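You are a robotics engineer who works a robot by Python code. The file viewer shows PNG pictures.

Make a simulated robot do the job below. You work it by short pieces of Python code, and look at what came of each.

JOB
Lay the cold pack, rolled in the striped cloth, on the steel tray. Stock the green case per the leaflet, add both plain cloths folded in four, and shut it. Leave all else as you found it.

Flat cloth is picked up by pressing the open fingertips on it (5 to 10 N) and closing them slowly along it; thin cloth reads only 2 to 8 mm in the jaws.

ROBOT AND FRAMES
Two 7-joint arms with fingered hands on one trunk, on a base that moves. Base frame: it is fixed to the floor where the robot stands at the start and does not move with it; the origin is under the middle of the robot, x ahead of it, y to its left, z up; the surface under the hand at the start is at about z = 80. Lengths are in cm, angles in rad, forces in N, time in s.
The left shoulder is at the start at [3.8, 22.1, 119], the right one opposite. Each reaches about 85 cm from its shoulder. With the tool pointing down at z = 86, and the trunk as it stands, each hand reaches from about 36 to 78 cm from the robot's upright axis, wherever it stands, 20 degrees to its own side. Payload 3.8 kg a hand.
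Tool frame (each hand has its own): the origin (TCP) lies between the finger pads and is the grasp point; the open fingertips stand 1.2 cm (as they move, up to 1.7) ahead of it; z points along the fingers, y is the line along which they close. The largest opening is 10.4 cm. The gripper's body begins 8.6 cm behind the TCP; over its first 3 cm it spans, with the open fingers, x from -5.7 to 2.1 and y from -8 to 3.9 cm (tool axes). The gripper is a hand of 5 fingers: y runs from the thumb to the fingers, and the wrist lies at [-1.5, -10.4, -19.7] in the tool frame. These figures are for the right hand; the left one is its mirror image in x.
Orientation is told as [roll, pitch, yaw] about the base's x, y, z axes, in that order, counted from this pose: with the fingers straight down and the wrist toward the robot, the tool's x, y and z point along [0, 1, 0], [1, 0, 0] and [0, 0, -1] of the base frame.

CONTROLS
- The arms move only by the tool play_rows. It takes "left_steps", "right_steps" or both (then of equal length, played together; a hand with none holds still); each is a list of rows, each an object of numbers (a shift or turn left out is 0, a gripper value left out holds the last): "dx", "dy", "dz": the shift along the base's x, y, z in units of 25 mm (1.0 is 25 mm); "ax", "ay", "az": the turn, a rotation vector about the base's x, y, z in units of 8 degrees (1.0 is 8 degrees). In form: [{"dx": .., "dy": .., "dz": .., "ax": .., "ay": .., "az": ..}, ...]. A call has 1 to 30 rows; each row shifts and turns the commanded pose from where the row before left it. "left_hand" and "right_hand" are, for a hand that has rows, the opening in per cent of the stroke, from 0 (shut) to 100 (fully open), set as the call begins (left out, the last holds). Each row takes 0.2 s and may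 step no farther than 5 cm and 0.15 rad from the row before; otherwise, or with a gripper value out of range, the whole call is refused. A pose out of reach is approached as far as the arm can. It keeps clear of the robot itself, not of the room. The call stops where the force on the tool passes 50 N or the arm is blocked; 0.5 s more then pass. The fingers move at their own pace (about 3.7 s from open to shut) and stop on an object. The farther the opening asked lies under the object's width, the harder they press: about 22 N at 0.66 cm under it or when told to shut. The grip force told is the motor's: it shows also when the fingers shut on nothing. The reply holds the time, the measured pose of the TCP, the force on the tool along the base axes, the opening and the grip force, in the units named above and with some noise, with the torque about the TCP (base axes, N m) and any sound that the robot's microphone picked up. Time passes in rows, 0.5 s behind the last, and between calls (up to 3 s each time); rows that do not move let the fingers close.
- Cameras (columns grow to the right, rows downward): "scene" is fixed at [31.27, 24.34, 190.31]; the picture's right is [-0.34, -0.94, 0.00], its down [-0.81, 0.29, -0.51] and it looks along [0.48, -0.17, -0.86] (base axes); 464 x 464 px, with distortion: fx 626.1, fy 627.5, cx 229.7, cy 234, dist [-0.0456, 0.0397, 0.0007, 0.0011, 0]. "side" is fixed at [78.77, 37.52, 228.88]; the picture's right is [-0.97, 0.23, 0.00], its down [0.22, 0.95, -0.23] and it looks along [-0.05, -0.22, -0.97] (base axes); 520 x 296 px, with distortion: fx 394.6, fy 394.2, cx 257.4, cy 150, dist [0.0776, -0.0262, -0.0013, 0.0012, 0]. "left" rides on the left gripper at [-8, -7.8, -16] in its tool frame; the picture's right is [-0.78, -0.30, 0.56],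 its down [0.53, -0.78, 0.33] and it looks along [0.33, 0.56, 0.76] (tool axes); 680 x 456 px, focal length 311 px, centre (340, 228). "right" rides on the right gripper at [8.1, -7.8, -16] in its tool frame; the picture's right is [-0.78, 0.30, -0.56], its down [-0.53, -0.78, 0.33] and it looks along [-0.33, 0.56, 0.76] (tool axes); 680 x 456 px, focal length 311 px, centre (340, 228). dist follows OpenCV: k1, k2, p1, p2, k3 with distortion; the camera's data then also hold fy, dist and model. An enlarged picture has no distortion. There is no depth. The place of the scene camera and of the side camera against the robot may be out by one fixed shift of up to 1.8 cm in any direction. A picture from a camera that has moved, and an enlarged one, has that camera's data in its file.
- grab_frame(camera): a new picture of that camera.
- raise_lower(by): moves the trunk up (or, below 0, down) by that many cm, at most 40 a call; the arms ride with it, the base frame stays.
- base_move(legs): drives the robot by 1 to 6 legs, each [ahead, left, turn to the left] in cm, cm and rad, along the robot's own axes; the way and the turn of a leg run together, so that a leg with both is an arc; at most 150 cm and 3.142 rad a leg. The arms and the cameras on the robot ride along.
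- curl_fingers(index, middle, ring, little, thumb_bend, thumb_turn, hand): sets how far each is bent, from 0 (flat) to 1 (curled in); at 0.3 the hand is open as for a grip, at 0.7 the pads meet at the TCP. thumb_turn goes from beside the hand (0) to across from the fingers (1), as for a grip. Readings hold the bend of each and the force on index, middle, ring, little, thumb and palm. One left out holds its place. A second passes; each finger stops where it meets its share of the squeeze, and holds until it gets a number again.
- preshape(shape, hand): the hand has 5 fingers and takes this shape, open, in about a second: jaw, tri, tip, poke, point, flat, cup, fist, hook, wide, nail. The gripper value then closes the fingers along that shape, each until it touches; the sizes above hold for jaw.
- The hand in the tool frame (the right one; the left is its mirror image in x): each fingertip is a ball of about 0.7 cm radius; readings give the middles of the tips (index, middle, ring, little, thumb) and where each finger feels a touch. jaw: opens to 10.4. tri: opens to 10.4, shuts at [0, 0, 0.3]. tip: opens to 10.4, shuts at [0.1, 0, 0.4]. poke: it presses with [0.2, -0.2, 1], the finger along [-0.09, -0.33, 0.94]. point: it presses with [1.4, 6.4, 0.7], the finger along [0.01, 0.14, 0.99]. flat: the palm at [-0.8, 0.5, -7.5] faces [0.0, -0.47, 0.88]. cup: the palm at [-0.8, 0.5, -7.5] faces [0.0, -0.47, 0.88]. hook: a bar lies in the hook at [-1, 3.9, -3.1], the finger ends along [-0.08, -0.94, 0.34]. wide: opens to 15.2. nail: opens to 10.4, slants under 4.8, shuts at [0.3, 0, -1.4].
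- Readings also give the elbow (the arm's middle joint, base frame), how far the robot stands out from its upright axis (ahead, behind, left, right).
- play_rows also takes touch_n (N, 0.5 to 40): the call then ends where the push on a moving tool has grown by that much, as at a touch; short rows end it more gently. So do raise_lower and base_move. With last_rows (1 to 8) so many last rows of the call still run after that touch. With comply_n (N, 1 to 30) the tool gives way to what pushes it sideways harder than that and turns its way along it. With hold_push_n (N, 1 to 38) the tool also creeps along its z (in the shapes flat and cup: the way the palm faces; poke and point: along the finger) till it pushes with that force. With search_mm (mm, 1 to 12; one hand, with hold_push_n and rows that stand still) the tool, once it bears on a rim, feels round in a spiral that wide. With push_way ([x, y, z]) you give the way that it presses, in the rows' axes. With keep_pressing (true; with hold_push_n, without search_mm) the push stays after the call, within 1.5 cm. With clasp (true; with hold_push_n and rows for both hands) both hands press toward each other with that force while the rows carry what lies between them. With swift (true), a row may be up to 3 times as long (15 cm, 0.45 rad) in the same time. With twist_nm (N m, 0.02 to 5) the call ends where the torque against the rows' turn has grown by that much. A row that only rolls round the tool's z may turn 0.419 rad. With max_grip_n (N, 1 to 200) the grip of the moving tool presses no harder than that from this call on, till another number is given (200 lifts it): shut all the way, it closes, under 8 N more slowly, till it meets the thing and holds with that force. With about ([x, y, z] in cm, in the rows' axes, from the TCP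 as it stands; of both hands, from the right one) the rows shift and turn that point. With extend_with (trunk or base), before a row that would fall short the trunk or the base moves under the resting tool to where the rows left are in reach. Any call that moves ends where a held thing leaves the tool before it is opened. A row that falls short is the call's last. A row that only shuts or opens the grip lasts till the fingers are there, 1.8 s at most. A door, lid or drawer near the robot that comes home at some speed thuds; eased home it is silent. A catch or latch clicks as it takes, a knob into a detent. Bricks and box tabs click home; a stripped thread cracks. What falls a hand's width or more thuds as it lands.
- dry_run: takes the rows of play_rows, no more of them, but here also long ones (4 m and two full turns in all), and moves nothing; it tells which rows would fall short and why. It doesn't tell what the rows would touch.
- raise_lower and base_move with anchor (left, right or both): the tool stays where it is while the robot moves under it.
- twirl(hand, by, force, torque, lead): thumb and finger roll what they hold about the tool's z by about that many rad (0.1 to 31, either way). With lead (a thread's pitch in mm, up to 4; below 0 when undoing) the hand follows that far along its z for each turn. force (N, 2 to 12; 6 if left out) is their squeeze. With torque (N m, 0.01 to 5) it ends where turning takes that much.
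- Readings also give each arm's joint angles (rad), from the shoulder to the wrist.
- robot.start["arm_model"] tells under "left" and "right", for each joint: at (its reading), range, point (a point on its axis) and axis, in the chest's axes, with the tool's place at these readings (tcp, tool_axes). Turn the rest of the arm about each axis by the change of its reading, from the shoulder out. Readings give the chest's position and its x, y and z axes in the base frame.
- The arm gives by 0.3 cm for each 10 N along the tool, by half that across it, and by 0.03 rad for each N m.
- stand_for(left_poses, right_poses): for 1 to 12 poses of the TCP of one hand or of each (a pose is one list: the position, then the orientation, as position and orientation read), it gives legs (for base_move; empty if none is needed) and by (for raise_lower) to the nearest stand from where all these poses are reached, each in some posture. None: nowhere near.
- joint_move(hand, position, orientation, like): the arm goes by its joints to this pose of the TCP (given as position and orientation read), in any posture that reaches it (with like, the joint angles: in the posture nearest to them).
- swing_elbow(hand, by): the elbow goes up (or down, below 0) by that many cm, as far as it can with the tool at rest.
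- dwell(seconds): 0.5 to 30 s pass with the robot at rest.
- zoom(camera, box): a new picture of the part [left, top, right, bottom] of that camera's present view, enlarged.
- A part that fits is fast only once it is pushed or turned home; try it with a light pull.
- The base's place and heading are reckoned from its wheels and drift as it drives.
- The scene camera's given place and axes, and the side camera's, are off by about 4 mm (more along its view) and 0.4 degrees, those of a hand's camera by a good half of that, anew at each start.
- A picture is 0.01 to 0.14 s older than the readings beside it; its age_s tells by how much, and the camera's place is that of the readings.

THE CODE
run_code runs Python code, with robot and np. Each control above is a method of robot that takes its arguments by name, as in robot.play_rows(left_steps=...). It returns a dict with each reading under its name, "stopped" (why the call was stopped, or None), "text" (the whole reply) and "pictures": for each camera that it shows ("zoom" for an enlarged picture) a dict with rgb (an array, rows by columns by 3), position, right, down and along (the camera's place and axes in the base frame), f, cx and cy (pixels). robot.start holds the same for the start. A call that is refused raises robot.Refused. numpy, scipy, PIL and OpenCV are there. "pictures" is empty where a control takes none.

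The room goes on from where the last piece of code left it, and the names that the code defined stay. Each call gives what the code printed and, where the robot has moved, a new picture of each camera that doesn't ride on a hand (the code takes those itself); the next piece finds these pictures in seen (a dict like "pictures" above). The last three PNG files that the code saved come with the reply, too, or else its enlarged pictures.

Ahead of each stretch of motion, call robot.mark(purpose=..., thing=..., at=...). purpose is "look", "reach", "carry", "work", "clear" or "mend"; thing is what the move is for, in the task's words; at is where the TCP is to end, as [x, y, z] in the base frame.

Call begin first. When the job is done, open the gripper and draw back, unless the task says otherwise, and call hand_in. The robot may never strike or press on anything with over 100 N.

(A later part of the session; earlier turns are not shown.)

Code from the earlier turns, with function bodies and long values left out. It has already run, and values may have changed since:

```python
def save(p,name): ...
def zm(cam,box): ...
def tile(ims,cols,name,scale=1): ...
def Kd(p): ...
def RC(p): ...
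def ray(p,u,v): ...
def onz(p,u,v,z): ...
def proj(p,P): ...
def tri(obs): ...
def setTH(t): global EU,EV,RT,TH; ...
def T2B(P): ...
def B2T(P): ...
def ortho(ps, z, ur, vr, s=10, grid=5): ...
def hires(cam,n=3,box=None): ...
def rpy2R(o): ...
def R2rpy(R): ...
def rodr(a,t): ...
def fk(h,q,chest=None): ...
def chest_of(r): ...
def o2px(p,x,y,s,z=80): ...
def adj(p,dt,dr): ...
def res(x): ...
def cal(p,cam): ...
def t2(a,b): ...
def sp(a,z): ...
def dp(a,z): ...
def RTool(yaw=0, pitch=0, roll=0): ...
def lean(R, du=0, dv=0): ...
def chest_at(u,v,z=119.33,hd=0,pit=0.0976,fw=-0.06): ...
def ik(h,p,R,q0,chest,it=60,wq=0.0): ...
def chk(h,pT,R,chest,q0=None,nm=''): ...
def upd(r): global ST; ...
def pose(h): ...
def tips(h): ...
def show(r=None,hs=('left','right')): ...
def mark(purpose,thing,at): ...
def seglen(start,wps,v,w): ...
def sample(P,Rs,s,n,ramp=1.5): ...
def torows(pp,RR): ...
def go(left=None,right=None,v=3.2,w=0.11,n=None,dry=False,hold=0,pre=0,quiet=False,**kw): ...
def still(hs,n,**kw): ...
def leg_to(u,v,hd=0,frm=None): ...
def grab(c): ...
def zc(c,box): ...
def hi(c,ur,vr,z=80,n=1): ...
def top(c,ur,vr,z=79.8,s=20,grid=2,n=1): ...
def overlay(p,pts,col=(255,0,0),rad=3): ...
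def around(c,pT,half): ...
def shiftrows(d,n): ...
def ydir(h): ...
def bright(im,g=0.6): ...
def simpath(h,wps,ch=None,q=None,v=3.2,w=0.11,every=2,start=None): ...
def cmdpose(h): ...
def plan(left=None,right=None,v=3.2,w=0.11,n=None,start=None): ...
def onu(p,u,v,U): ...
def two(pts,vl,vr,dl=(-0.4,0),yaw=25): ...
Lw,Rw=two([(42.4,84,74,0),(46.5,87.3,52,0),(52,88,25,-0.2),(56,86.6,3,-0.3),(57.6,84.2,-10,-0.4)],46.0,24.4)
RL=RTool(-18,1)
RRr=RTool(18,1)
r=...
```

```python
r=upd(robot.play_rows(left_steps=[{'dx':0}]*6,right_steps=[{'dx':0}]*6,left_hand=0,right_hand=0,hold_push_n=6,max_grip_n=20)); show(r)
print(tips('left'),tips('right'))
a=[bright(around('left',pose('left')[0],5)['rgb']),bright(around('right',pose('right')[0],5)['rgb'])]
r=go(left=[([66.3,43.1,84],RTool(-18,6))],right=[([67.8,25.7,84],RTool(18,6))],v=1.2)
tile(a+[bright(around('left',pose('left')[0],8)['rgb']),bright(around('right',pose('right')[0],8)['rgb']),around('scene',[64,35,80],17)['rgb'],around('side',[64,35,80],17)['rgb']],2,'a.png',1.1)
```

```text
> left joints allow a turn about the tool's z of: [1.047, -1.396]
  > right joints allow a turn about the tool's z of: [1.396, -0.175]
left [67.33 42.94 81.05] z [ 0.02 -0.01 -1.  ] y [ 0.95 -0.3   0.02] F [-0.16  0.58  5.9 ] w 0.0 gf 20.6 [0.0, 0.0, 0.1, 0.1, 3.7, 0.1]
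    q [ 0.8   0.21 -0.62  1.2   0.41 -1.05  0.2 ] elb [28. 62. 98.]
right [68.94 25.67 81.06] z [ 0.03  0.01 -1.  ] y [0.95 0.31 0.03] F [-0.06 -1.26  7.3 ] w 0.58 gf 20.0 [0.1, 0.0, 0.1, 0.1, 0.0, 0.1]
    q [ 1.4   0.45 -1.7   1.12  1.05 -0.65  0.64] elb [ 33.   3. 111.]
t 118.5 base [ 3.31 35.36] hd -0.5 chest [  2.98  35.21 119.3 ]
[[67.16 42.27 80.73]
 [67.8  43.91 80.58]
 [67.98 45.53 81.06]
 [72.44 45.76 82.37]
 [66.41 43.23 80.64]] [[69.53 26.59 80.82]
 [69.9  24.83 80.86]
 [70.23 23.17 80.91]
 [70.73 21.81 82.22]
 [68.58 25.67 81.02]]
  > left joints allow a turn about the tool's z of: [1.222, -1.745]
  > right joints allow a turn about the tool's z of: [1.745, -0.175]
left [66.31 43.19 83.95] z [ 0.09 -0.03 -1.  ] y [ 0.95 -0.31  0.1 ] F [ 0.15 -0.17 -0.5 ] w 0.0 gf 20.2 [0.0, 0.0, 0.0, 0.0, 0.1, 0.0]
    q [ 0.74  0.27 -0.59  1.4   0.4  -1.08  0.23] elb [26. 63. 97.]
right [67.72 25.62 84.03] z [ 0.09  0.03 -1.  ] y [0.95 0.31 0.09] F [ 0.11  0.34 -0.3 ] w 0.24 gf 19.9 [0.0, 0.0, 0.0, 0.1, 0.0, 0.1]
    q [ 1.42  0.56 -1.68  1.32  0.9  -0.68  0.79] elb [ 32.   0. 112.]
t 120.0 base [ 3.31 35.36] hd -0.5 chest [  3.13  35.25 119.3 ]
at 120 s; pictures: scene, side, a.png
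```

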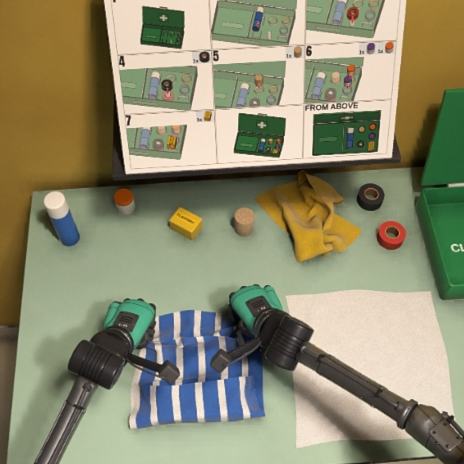

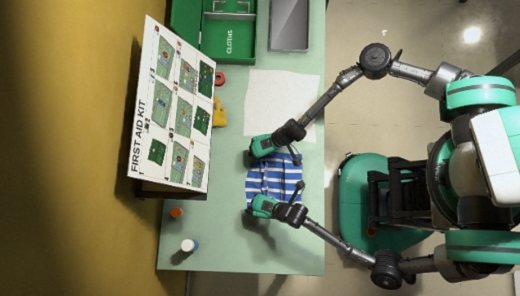

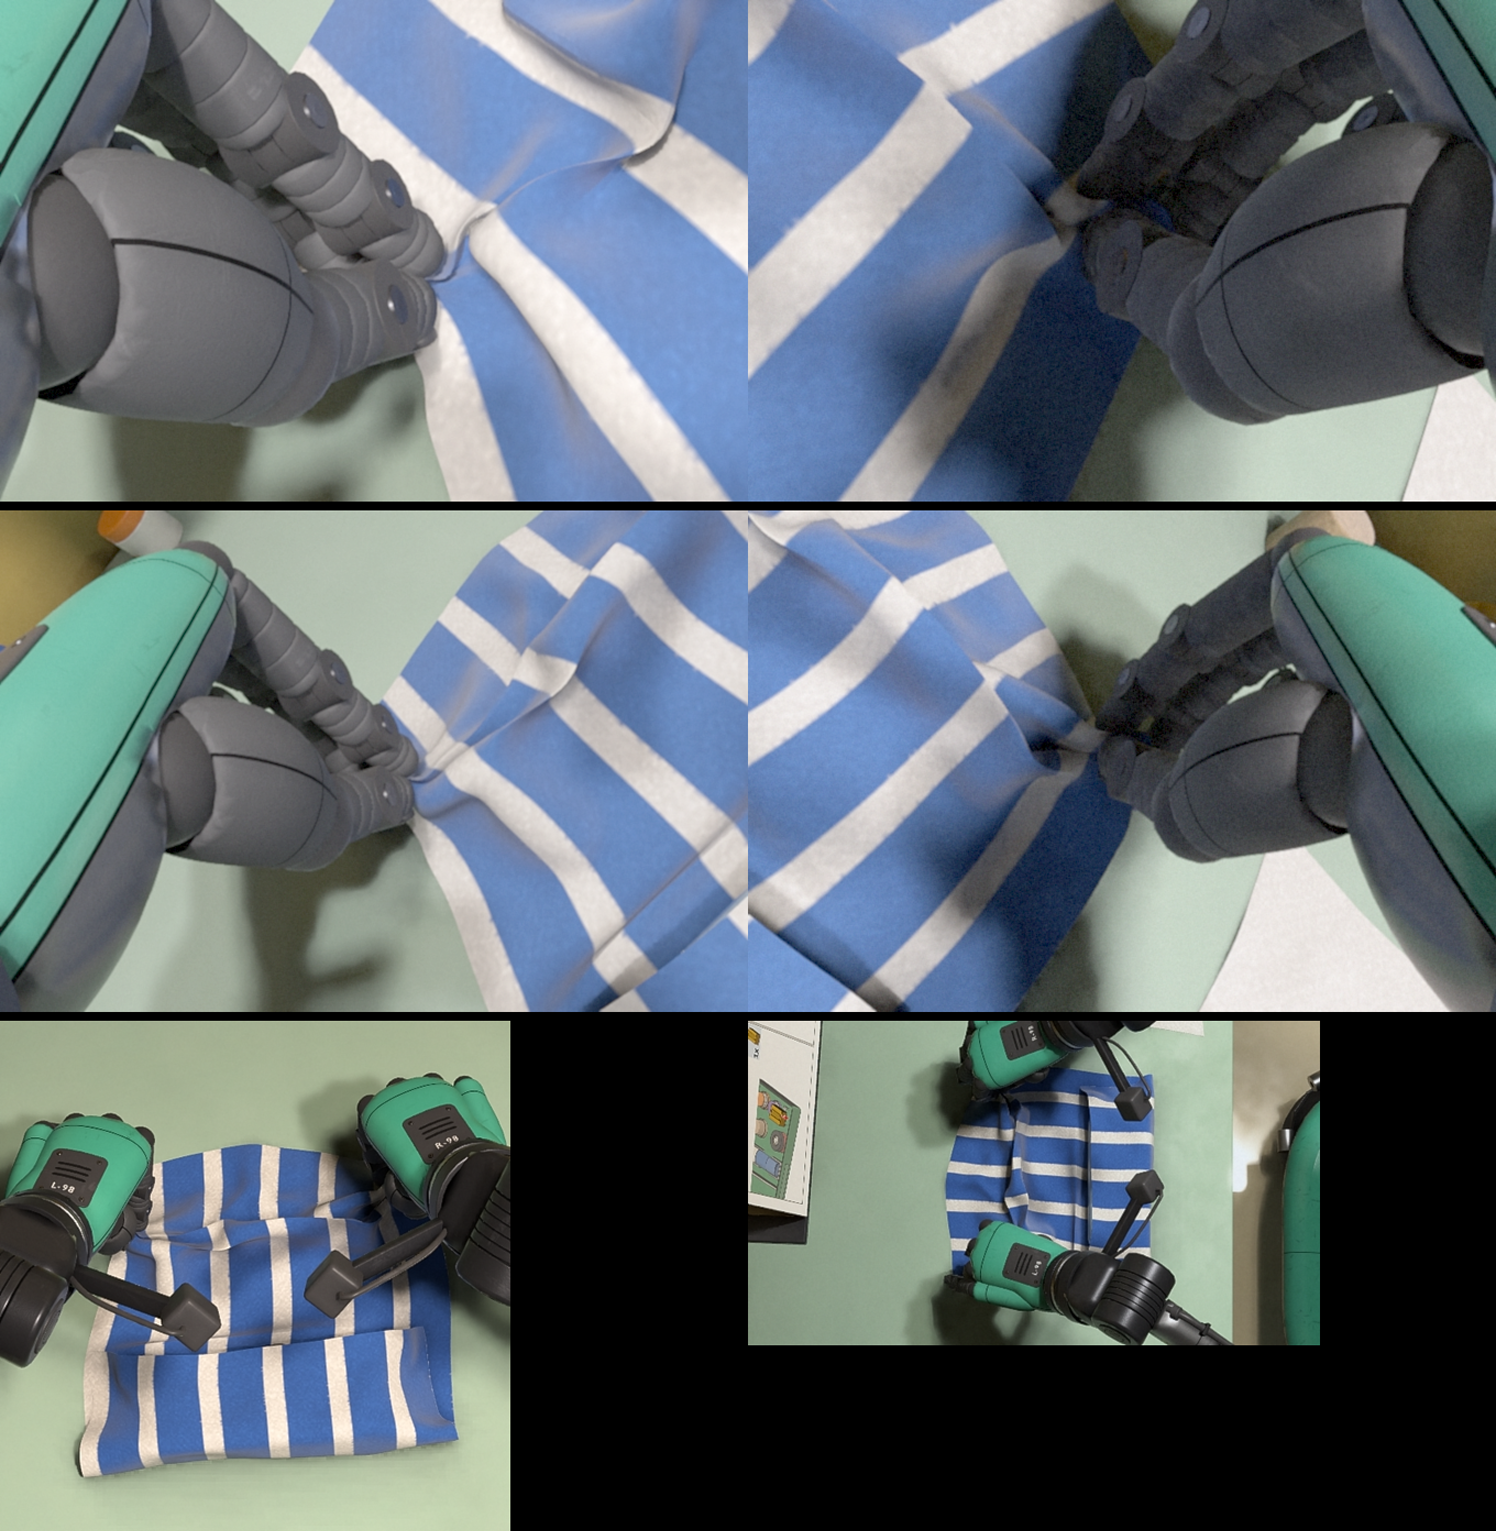

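```python
mark('mend','striped cloth',[72,26,81])
r=go(left=[([67.6,43.1,81.3],RL)],right=[([69.0,25.7,81.4],RRr)],v=1.2,quiet=True)
r=go(left=[([69.3,42.9,81.5],RL)],right=[([70.6,25.9,81.6],RRr)],n=9,hold=1,left_hand=50,right_hand=50)
print(tips('left'),tips('right'))
tile([top('left',(56,82),(30,52),s=24),bright(top('right',(56,82),(18,40),s=24)),bright(around('left',pose('left')[0],8)['rgb']),bright(around('right',pose('right')[0],8)['rgb'])],2,'a.png',1.1)
```

```text
> left joints allow a turn about the tool's z of: [0.873, -1.222]
  > right joints allow a turn about the tool's z of: [1.222, -0.175]
left [69.34 42.91 81.48] z [ 0.02 -0.01 -1.  ] y [ 0.95 -0.31  0.02] F [-0.39 -0.11 -0.1 ] w 5.15 gf 0.0 [0.0, 0.0, 0.0, 0.0, 0.0, 0.1]
    q [ 0.87  0.17 -0.61  1.09  0.43 -1.03  0.15] elb [ 29.  60. 100.]
right [70.65 25.85 81.51] z [ 0.02 -0.   -1.  ] y [0.95 0.31 0.02] F [-0.25  0.14 -0.2 ] w 5.15 gf 0.0 [0.0, 0.1, 0.0, 0.0, 0.0, 0.1]
    q [ 1.39  0.39 -1.66  1.    1.11 -0.67  0.53] elb [ 34.   5. 111.]
t 124.7 base [ 3.31 35.36] hd -0.5 chest [  3.14  35.25 119.3 ]
[[72.37 41.31 81.2 ]
 [72.85 42.96 81.08]
 [73.33 44.45 81.51]
 [74.04 45.81 82.77]
 [66.16 43.96 81.14]] [[73.58 27.42 81.11]
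 [74.19 25.84 81.18]
 [74.62 24.37 81.59]
 [75.24 22.93 82.79]
 [67.4  24.8  81.15]]
at 125 s; pictures: scene, side, a.png
```

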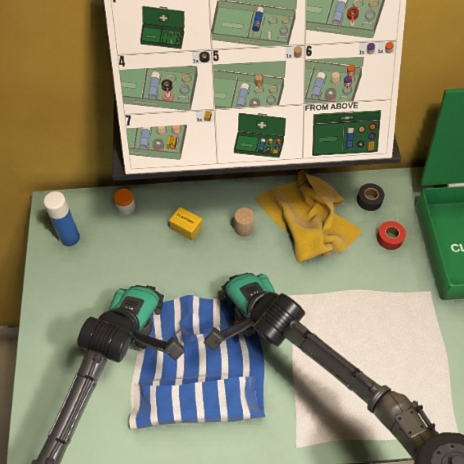

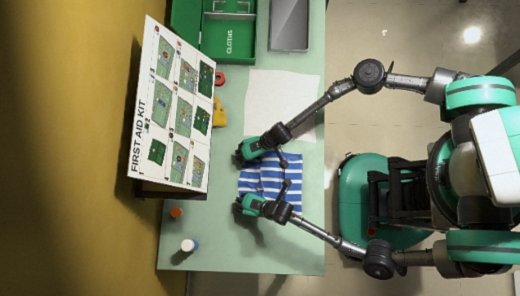

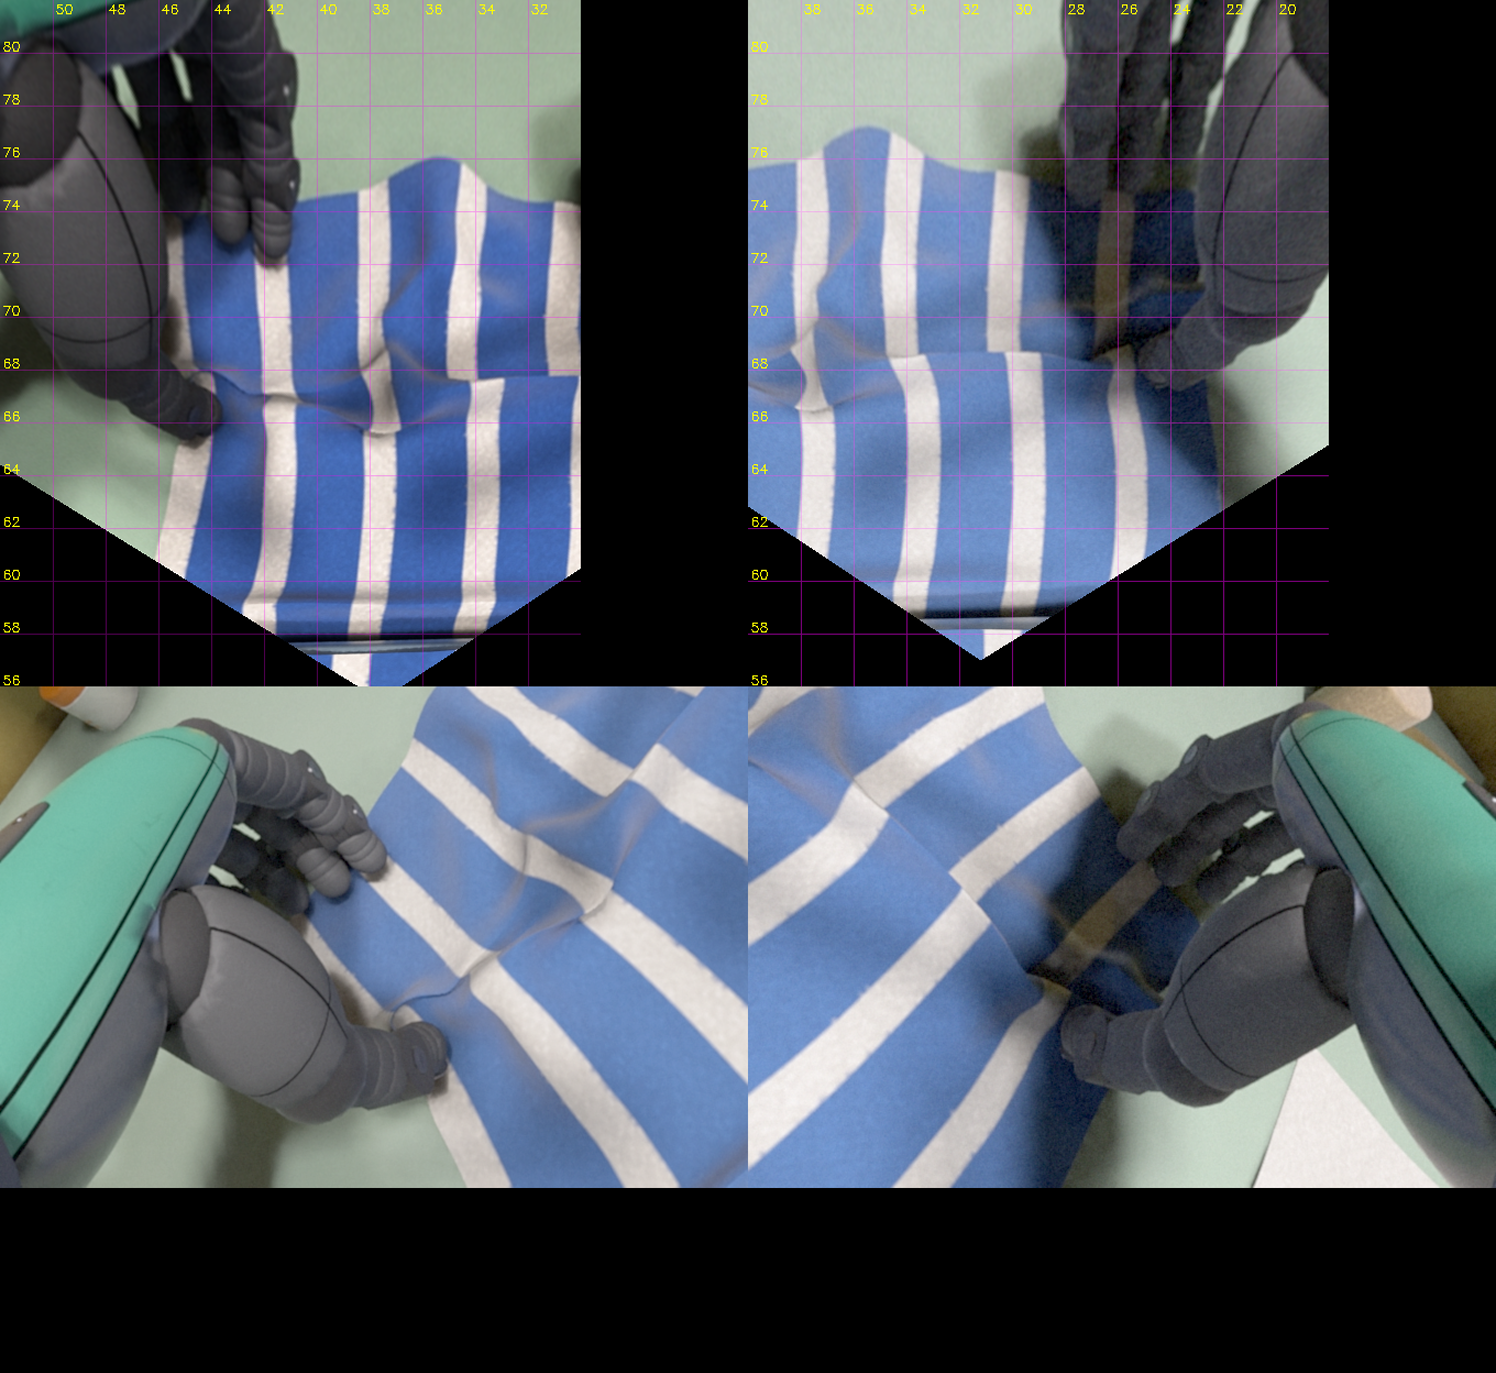

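```python
RL=RTool(-18,-1); RRr=RTool(18,-1)
mark('work','striped cloth',[72.8,26.2,81])
r=go(left=[([69.5,42.9,81.1],RL)],right=[([70.4,25.8,81.2],RRr)],n=2,hold=4,hold_push_n=7,quiet=True)
r=upd(robot.play_rows(left_steps=shiftrows([2.3,-0.3,0],7)+[{'dx':0}]*6,right_steps=shiftrows([2.3,0.3,0],7)+[{'dx':0}]*6,left_hand=0,right_hand=0,hold_push_n=7,max_grip_n=20)); show(r)
print(tips('left'),tips('right'))
tile([bright(around('left',pose('left')[0],7)['rgb']),bright(around('right',pose('right')[0],7)['rgb']),around('scene',[64,35,80],17)['rgb'],around('side',[64,35,80],17)['rgb']],2,'a.png',1.2)
```

```text
> left joints allow a turn about the tool's z of: [0.524, -0.873]
  > right joints allow a turn about the tool's z of: [0.873, -0.175]
left [71.67 42.45 80.96] z [-0.01  0.   -1.  ] y [ 0.95 -0.31 -0.01] F [-0.54 -0.67  6.1 ] w 0.0 gf 20.5 [0.0, 0.0, 0.0, 0.1, 0.1, 0.1]
    q [ 0.99  0.08 -0.61  0.82  0.46 -0.96  0.07] elb [ 32.  58. 102.]
right [72.66 26.15 81.25] z [-0.01  0.   -1.  ] y [ 0.95  0.31 -0.01] F [-0.36 -0.2   7.7 ] w 0.0 gf 19.9 [0.0, 0.1, 0.0, 0.1, 0.0, 0.0]
    q [ 1.37  0.25 -1.59  0.74  1.26 -0.68  0.3 ] elb [ 35.   9. 110.]
t 129.5 base [ 3.31 35.36] hd -0.5 chest [  2.93  35.21 119.3 ]
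[[71.67 41.7  80.5 ]
 [72.07 43.45 80.54]
 [72.55 45.06 80.91]
 [73.08 46.39 82.24]
 [70.8  42.78 80.71]] [[72.74 26.85 80.8 ]
 [73.18 25.23 80.74]
 [73.55 23.56 81.26]
 [74.07 22.12 82.39]
 [71.82 25.89 80.89]]
at 130 s; pictures: scene, side, a.png
```

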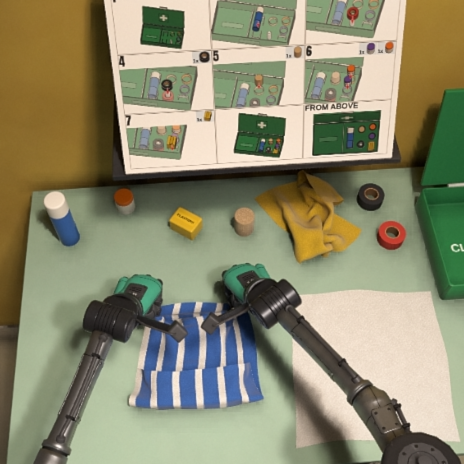

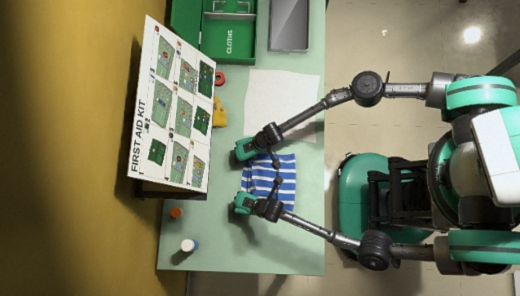

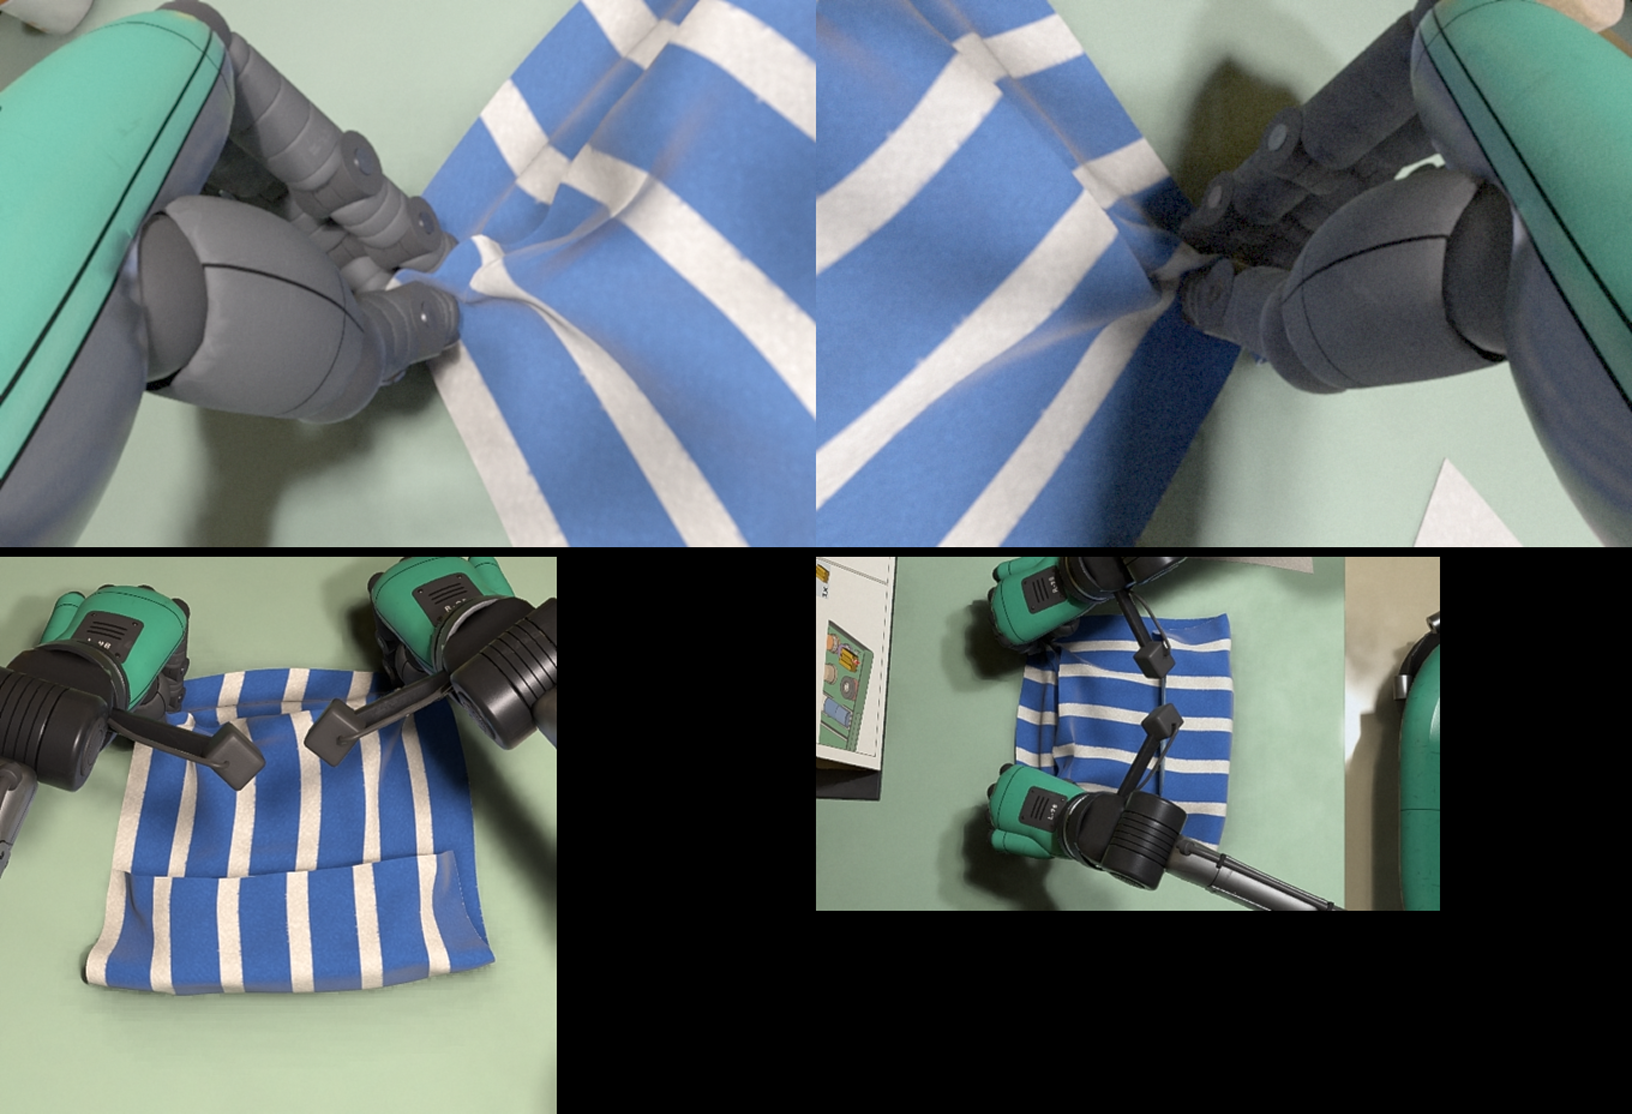

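```python
Lw,Rw=two([(70.8,84.5,8,0),(66.5,88.5,20,0.1),(60.5,89.6,33,0.3),(55,87.5,45,0.3),(51.6,83.8,52,0.3)],42.6,25.6,dl=(-0.9,0),yaw=20)
go(left=Lw,right=Rw,dry=True,v=1.8,w=0.09)
mark('work','striped cloth',[51.6,25.9,83.8])
r=go(left=Lw,right=Rw,v=1.8,w=0.09)
tile([bright(around('left',[53,38,82],10)['rgb']),bright(around('right',[53,31,82],10)['rgb']),around('scene',[55,35,80],17)['rgb'],around('side',[55,35,80],17)['rgb']],2,'a.png',1.2)
```

```text
17 rows; ['every row is in reach']
  > left joints allow a turn about the tool's z of: [2.094, -0.175]
  > right joints allow a turn about the tool's z of: [3.142, -1.92]
left [50.75 43.07 83.58] z [ 0.74 -0.27 -0.62] y [ 0.58 -0.21  0.79] F [ 0.06 -1.33 -1.4 ] w 0.0 gf 19.8 [0.0, 0.0, 0.0, 0.0, 0.0, 0.1]
    q [-0.26  0.23 -0.29  1.96 -0.27 -0.01  0.37] elb [-0. 63. 91.]
right [51.61 25.82 83.74] z [ 0.74  0.26 -0.62] y [0.58 0.22 0.78] F [-0.42  0.4   0.1 ] w 0.0 gf 20.3 [0.0, 0.0, 0.1, 0.1, 0.0, 0.1]
    q [ 0.54  0.94 -1.31  1.95 -1.22 -0.8   2.05] elb [ 16.  -9. 102.]
t 134.3 base [ 3.31 35.36] hd -0.5 chest [  3.13  35.24 119.31]
at 134 s; pictures: scene, side, a.png
```

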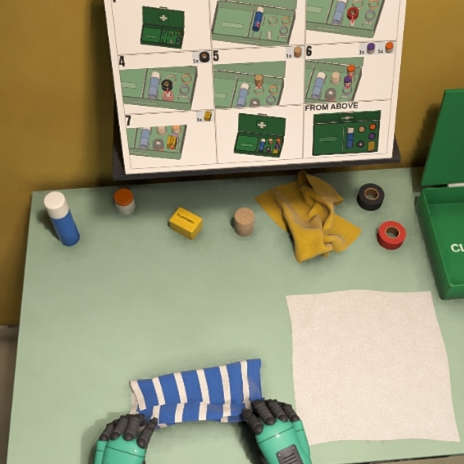

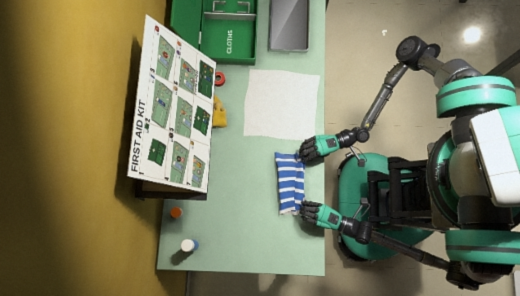

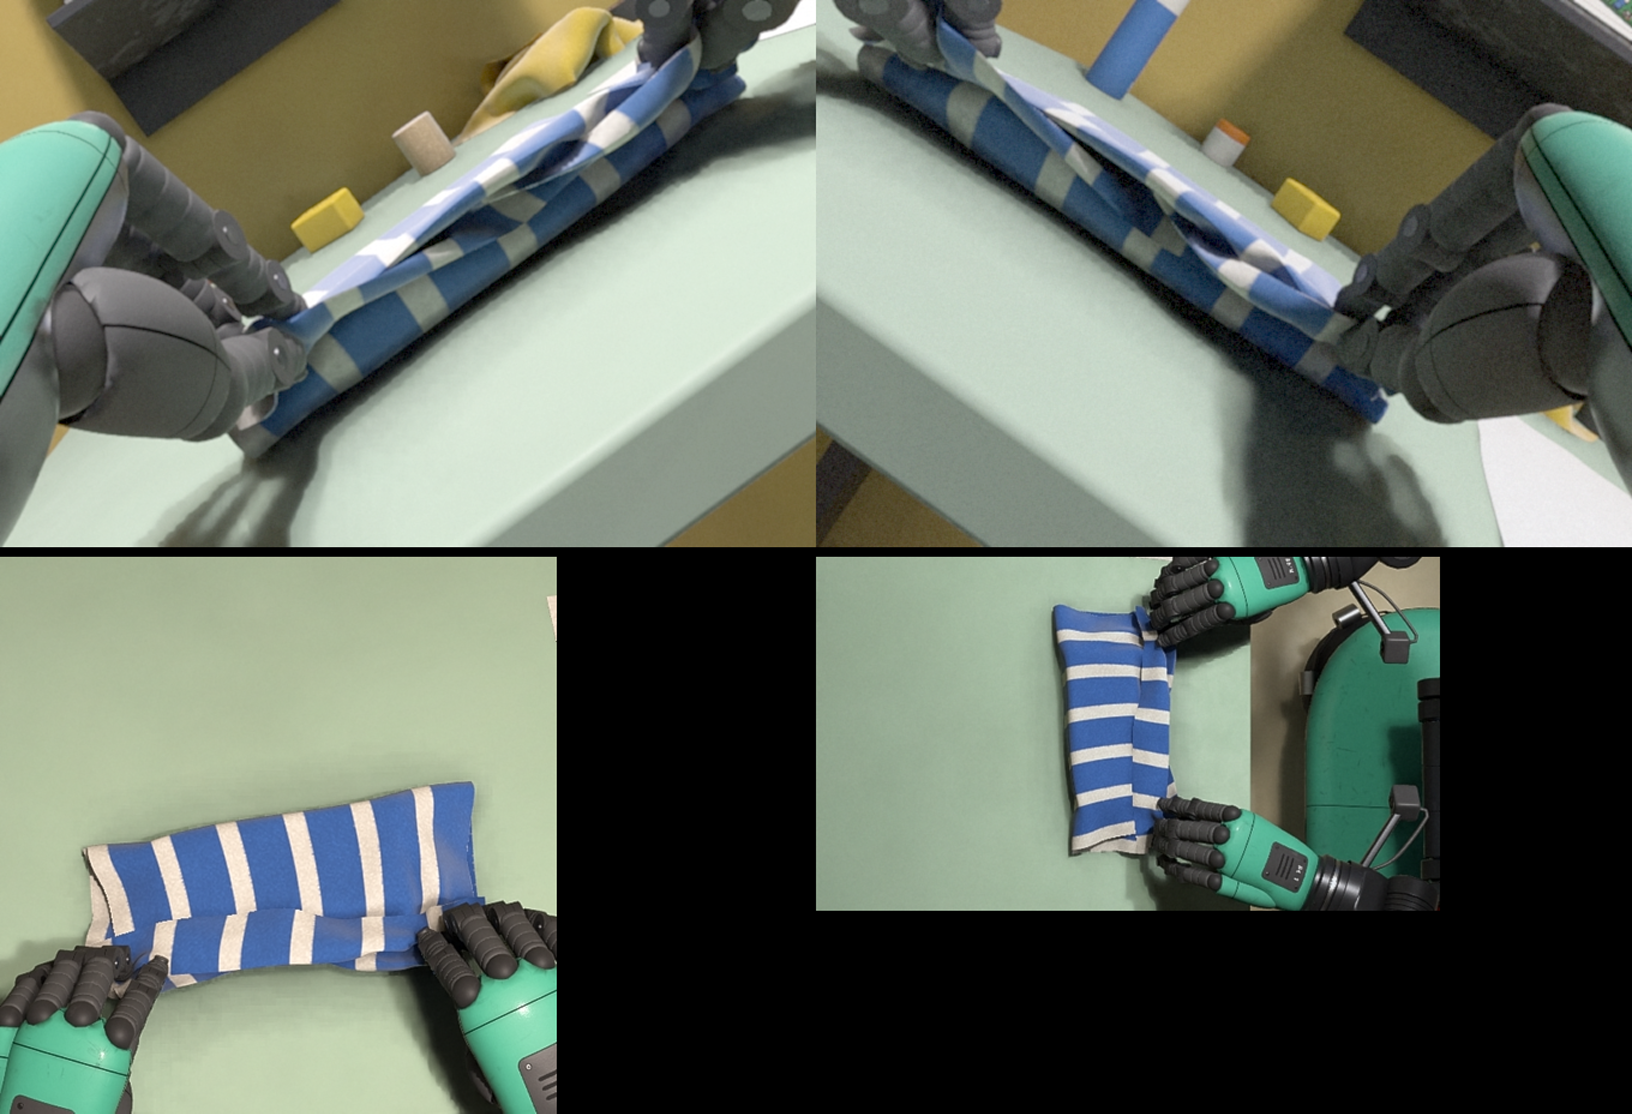

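```python
mark('clear','striped cloth',[46,25,84])
r=go(left=[([50.0,43.2,82.6],RTool(-20,48))],right=[([50.9,25.7,82.7],RTool(20,48))],n=3,quiet=True)
r=go(left=[([47.0,43.8,82.4],RTool(-20,45)),([44.5,45,84.5],RTool(-20,42))],right=[([47.9,25.1,82.5],RTool(20,45)),([45.4,24.5,84.5],RTool(20,42))],v=0.9,left_hand=14,right_hand=14)
tile([bright(around('left',[53,38,82],12)['rgb']),bright(around('right',[53,31,82],12)['rgb']),top('scene',(42,66),(18,52),z=82,s=20),top('side',(42,66),(18,52),z=82,s=20)],2,'a.png',1.2)
```

```text
> left joints allow a turn about the tool's z of: [0.873, -0.349]
  > right joints allow a turn about the tool's z of: [2.793, -5.236]
left [44.47 44.98 84.48] z [ 0.63 -0.23 -0.74] y [ 0.7  -0.25  0.67] F [-0.29 -0.81 -1.1 ] w 1.39 gf 0.0 [0.1, 0.0, 0.0, 0.1, 0.0, 0.1]
    q [-0.45  0.36 -0.28  2.24 -0.22 -0.24  0.38] elb [-5. 67. 94.]
right [45.36 24.53 84.51] z [ 0.63  0.23 -0.74] y [0.7  0.25 0.67] F [-0.03  0.1   0.  ] w 1.62 gf 0.0 [0.0, 0.1, 0.0, 0.1, 0.1, 0.0]
    q [ 0.5   1.11 -1.34  2.22 -0.96 -0.84  1.84] elb [ 14. -12. 105.]
t 137.5 base [ 3.31 35.36] hd -0.5 chest [  3.1   35.24 119.35]
at 138 s; pictures: scene, side, a.png
```

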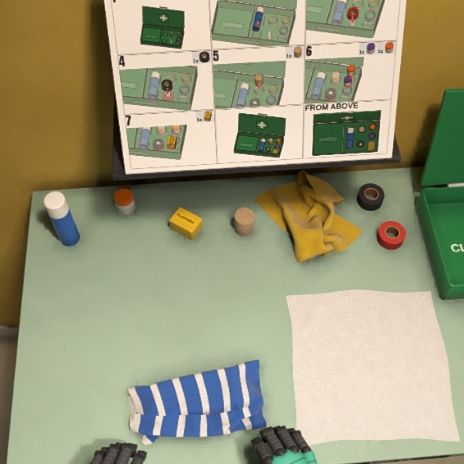

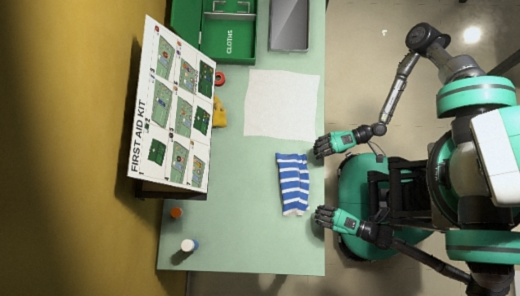

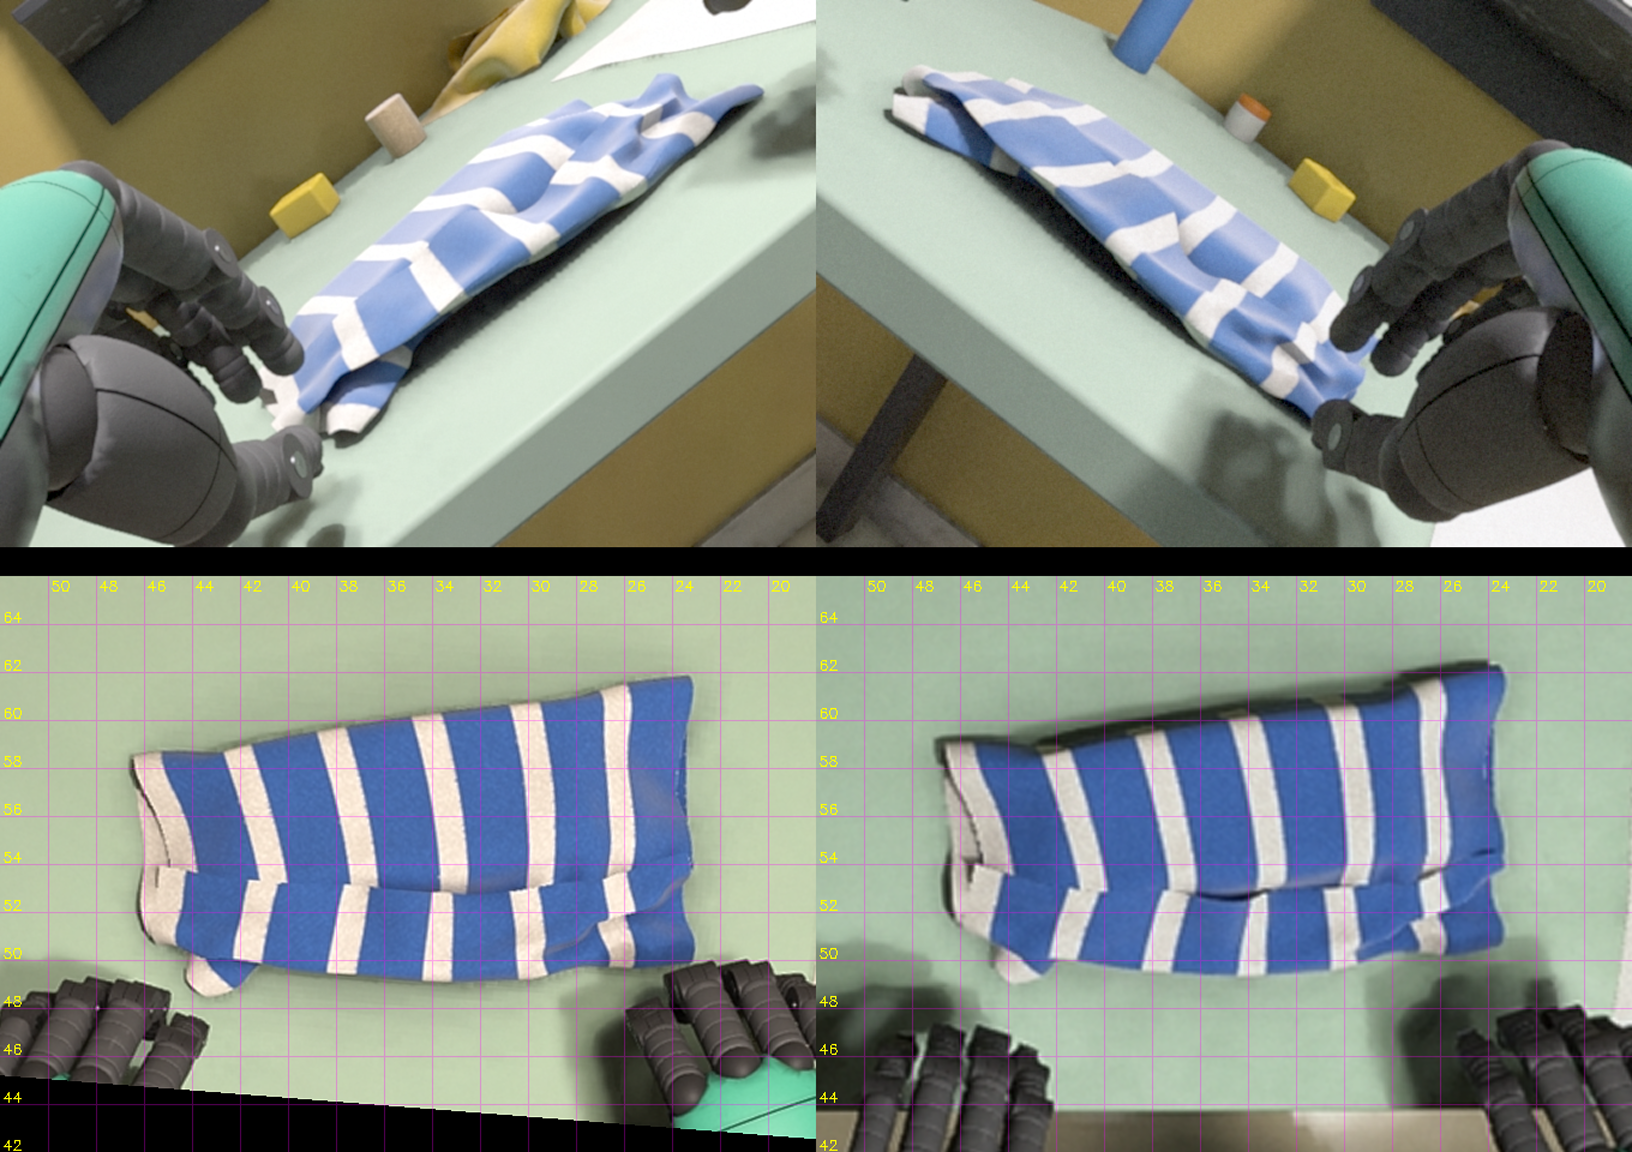

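```python
RB=RTool(7,-11)
RS=lean(RTool(-90,0),70)
Lw=[([44,52,89],RTool(-40,36)),([52,62,93],lean(RTool(-75,0),45))]
Rw=[([48,28,88.5],RTool(16,24)),([54.5,34,88],RTool(9,-3)),([56.6,35.6,85.5],RB),([56.4,35.6,82.9],RB)]
go(left=Lw,right=Rw,dry=True)
mark('reach','cold pack',[56.4,35.6,82.9])
r=go(left=Lw,right=Rw,left_hand=80,right_hand=100,v=2.0,w=0.08)
print(tips('right'))
tile([overlay(around('right',[57,35,82],12),tips('right')),around('side',[55,35,80],15)['rgb']],2,'a.png',1.2)
```

```text
13 rows; ['every row is in reach']
  > left joints allow a turn about the tool's z of: [4.014, -2.269]
  > right joints allow a turn about the tool's z of: [1.396, -1.745]
left [52.07 62.01 93.  ] z [ 0.71 -0.   -0.71] y [ 0.18 -0.97  0.18] F [-0.25 -0.59 -0.8 ] w 8.59 gf 0.0 [0.0, 0.0, 0.0, 0.0, 0.0, 0.1]
    q [-0.92  1.56  0.62  2.1  -1.02  0.19  1.45] elb [ 10.  87. 118.]
right [56.43 35.64 82.82] z [-0.19 -0.03 -0.98] y [ 0.97  0.12 -0.19] F [-0.19 -0.05 -0.1 ] w 9.86 gf 0.1 [0.1, 0.0, 0.0, 0.0, 0.0, 0.0]
    q [ 1.09  0.33 -1.24  1.48  0.65 -1.36  0.94] elb [ 31.   6. 104.]
t 141.7 base [ 3.31 35.36] hd -0.5 chest [  3.16  35.28 119.25]
[[61.97 37.02 81.42]
 [62.23 35.24 81.28]
 [62.53 33.62 81.61]
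 [62.83 32.12 83.59]
 [50.55 34.94 83.93]]
at 142 s; pictures: scene, side, a.png
```

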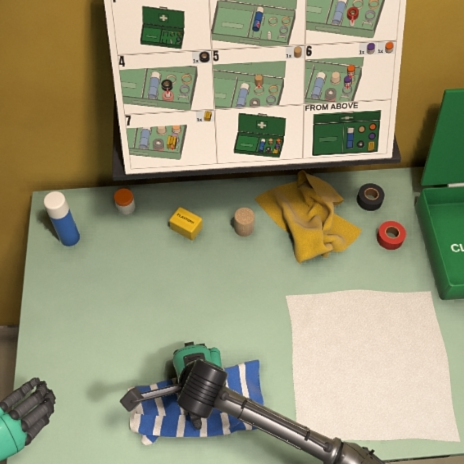

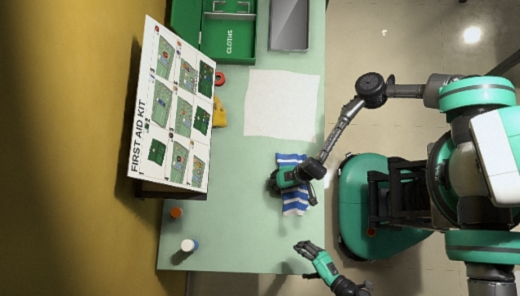

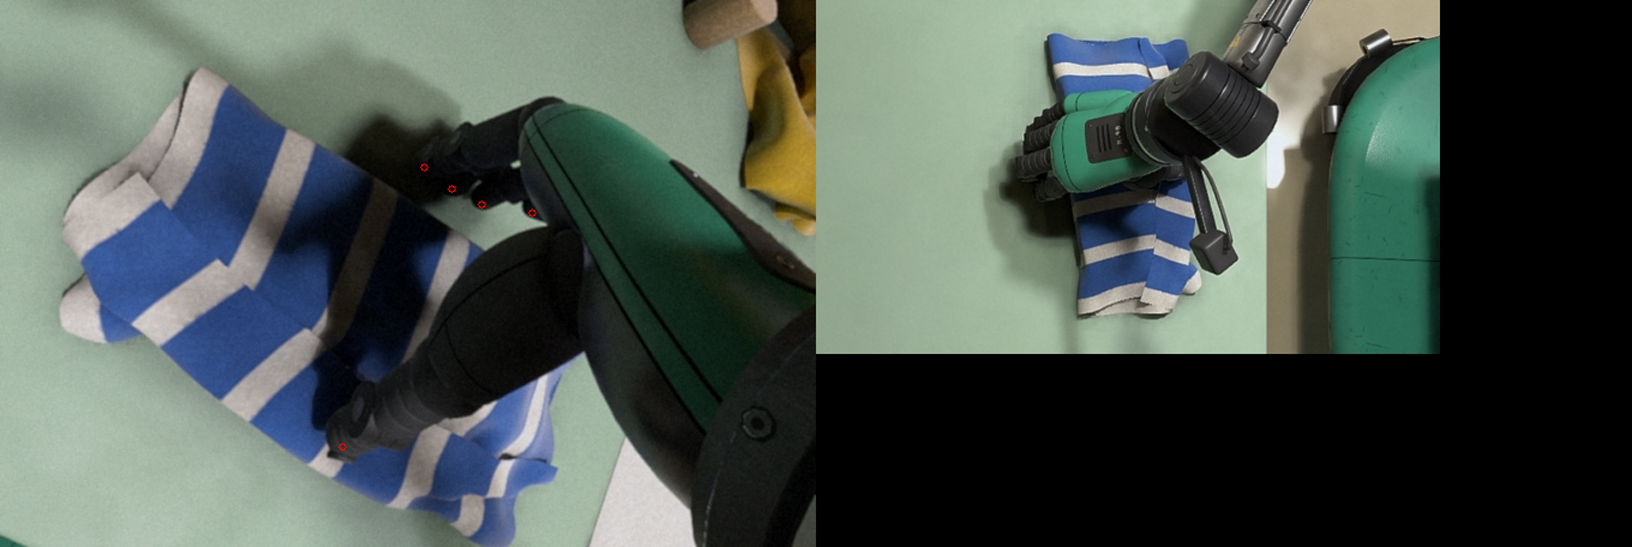

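```python
RB=RTool(2,-11)
mark('work','cold pack',[45.9,35.2,82.9])
r=go(right=[([45.9,35.2,82.85],RB)],v=1.1)
print(tips('right'))
tile([bright(around('right',[45,36,81],12)['rgb']),around('side',[46,35,80],15)['rgb'],bright(grab('left')['rgb'])],2,'a.png',1.2)
```

```text
> right joints allow a turn about the tool's z of: [1.92, -3.84]
right [45.96 35.16 82.88] z [-0.19 -0.01 -0.98] y [ 0.98  0.04 -0.19] F [ 0.29  0.08 -0.1 ] w 9.59 gf 0.0 [0.0, 0.0, 0.1, 0.0, 0.1, 0.0]
    q [ 0.96  0.46 -1.28  1.9   0.52 -1.55  1.24] elb [ 28.   2. 102.]
t 144.3 base [ 3.31 35.36] hd -0.5 chest [  3.13  35.26 119.31]
[[51.63 35.89 81.44]
 [51.72 34.29 81.37]
 [51.88 32.65 81.7 ]
 [52.04 31.12 83.67]
 [40.04 34.94 83.95]]
at 145 s; pictures: scene, side, a.png
```

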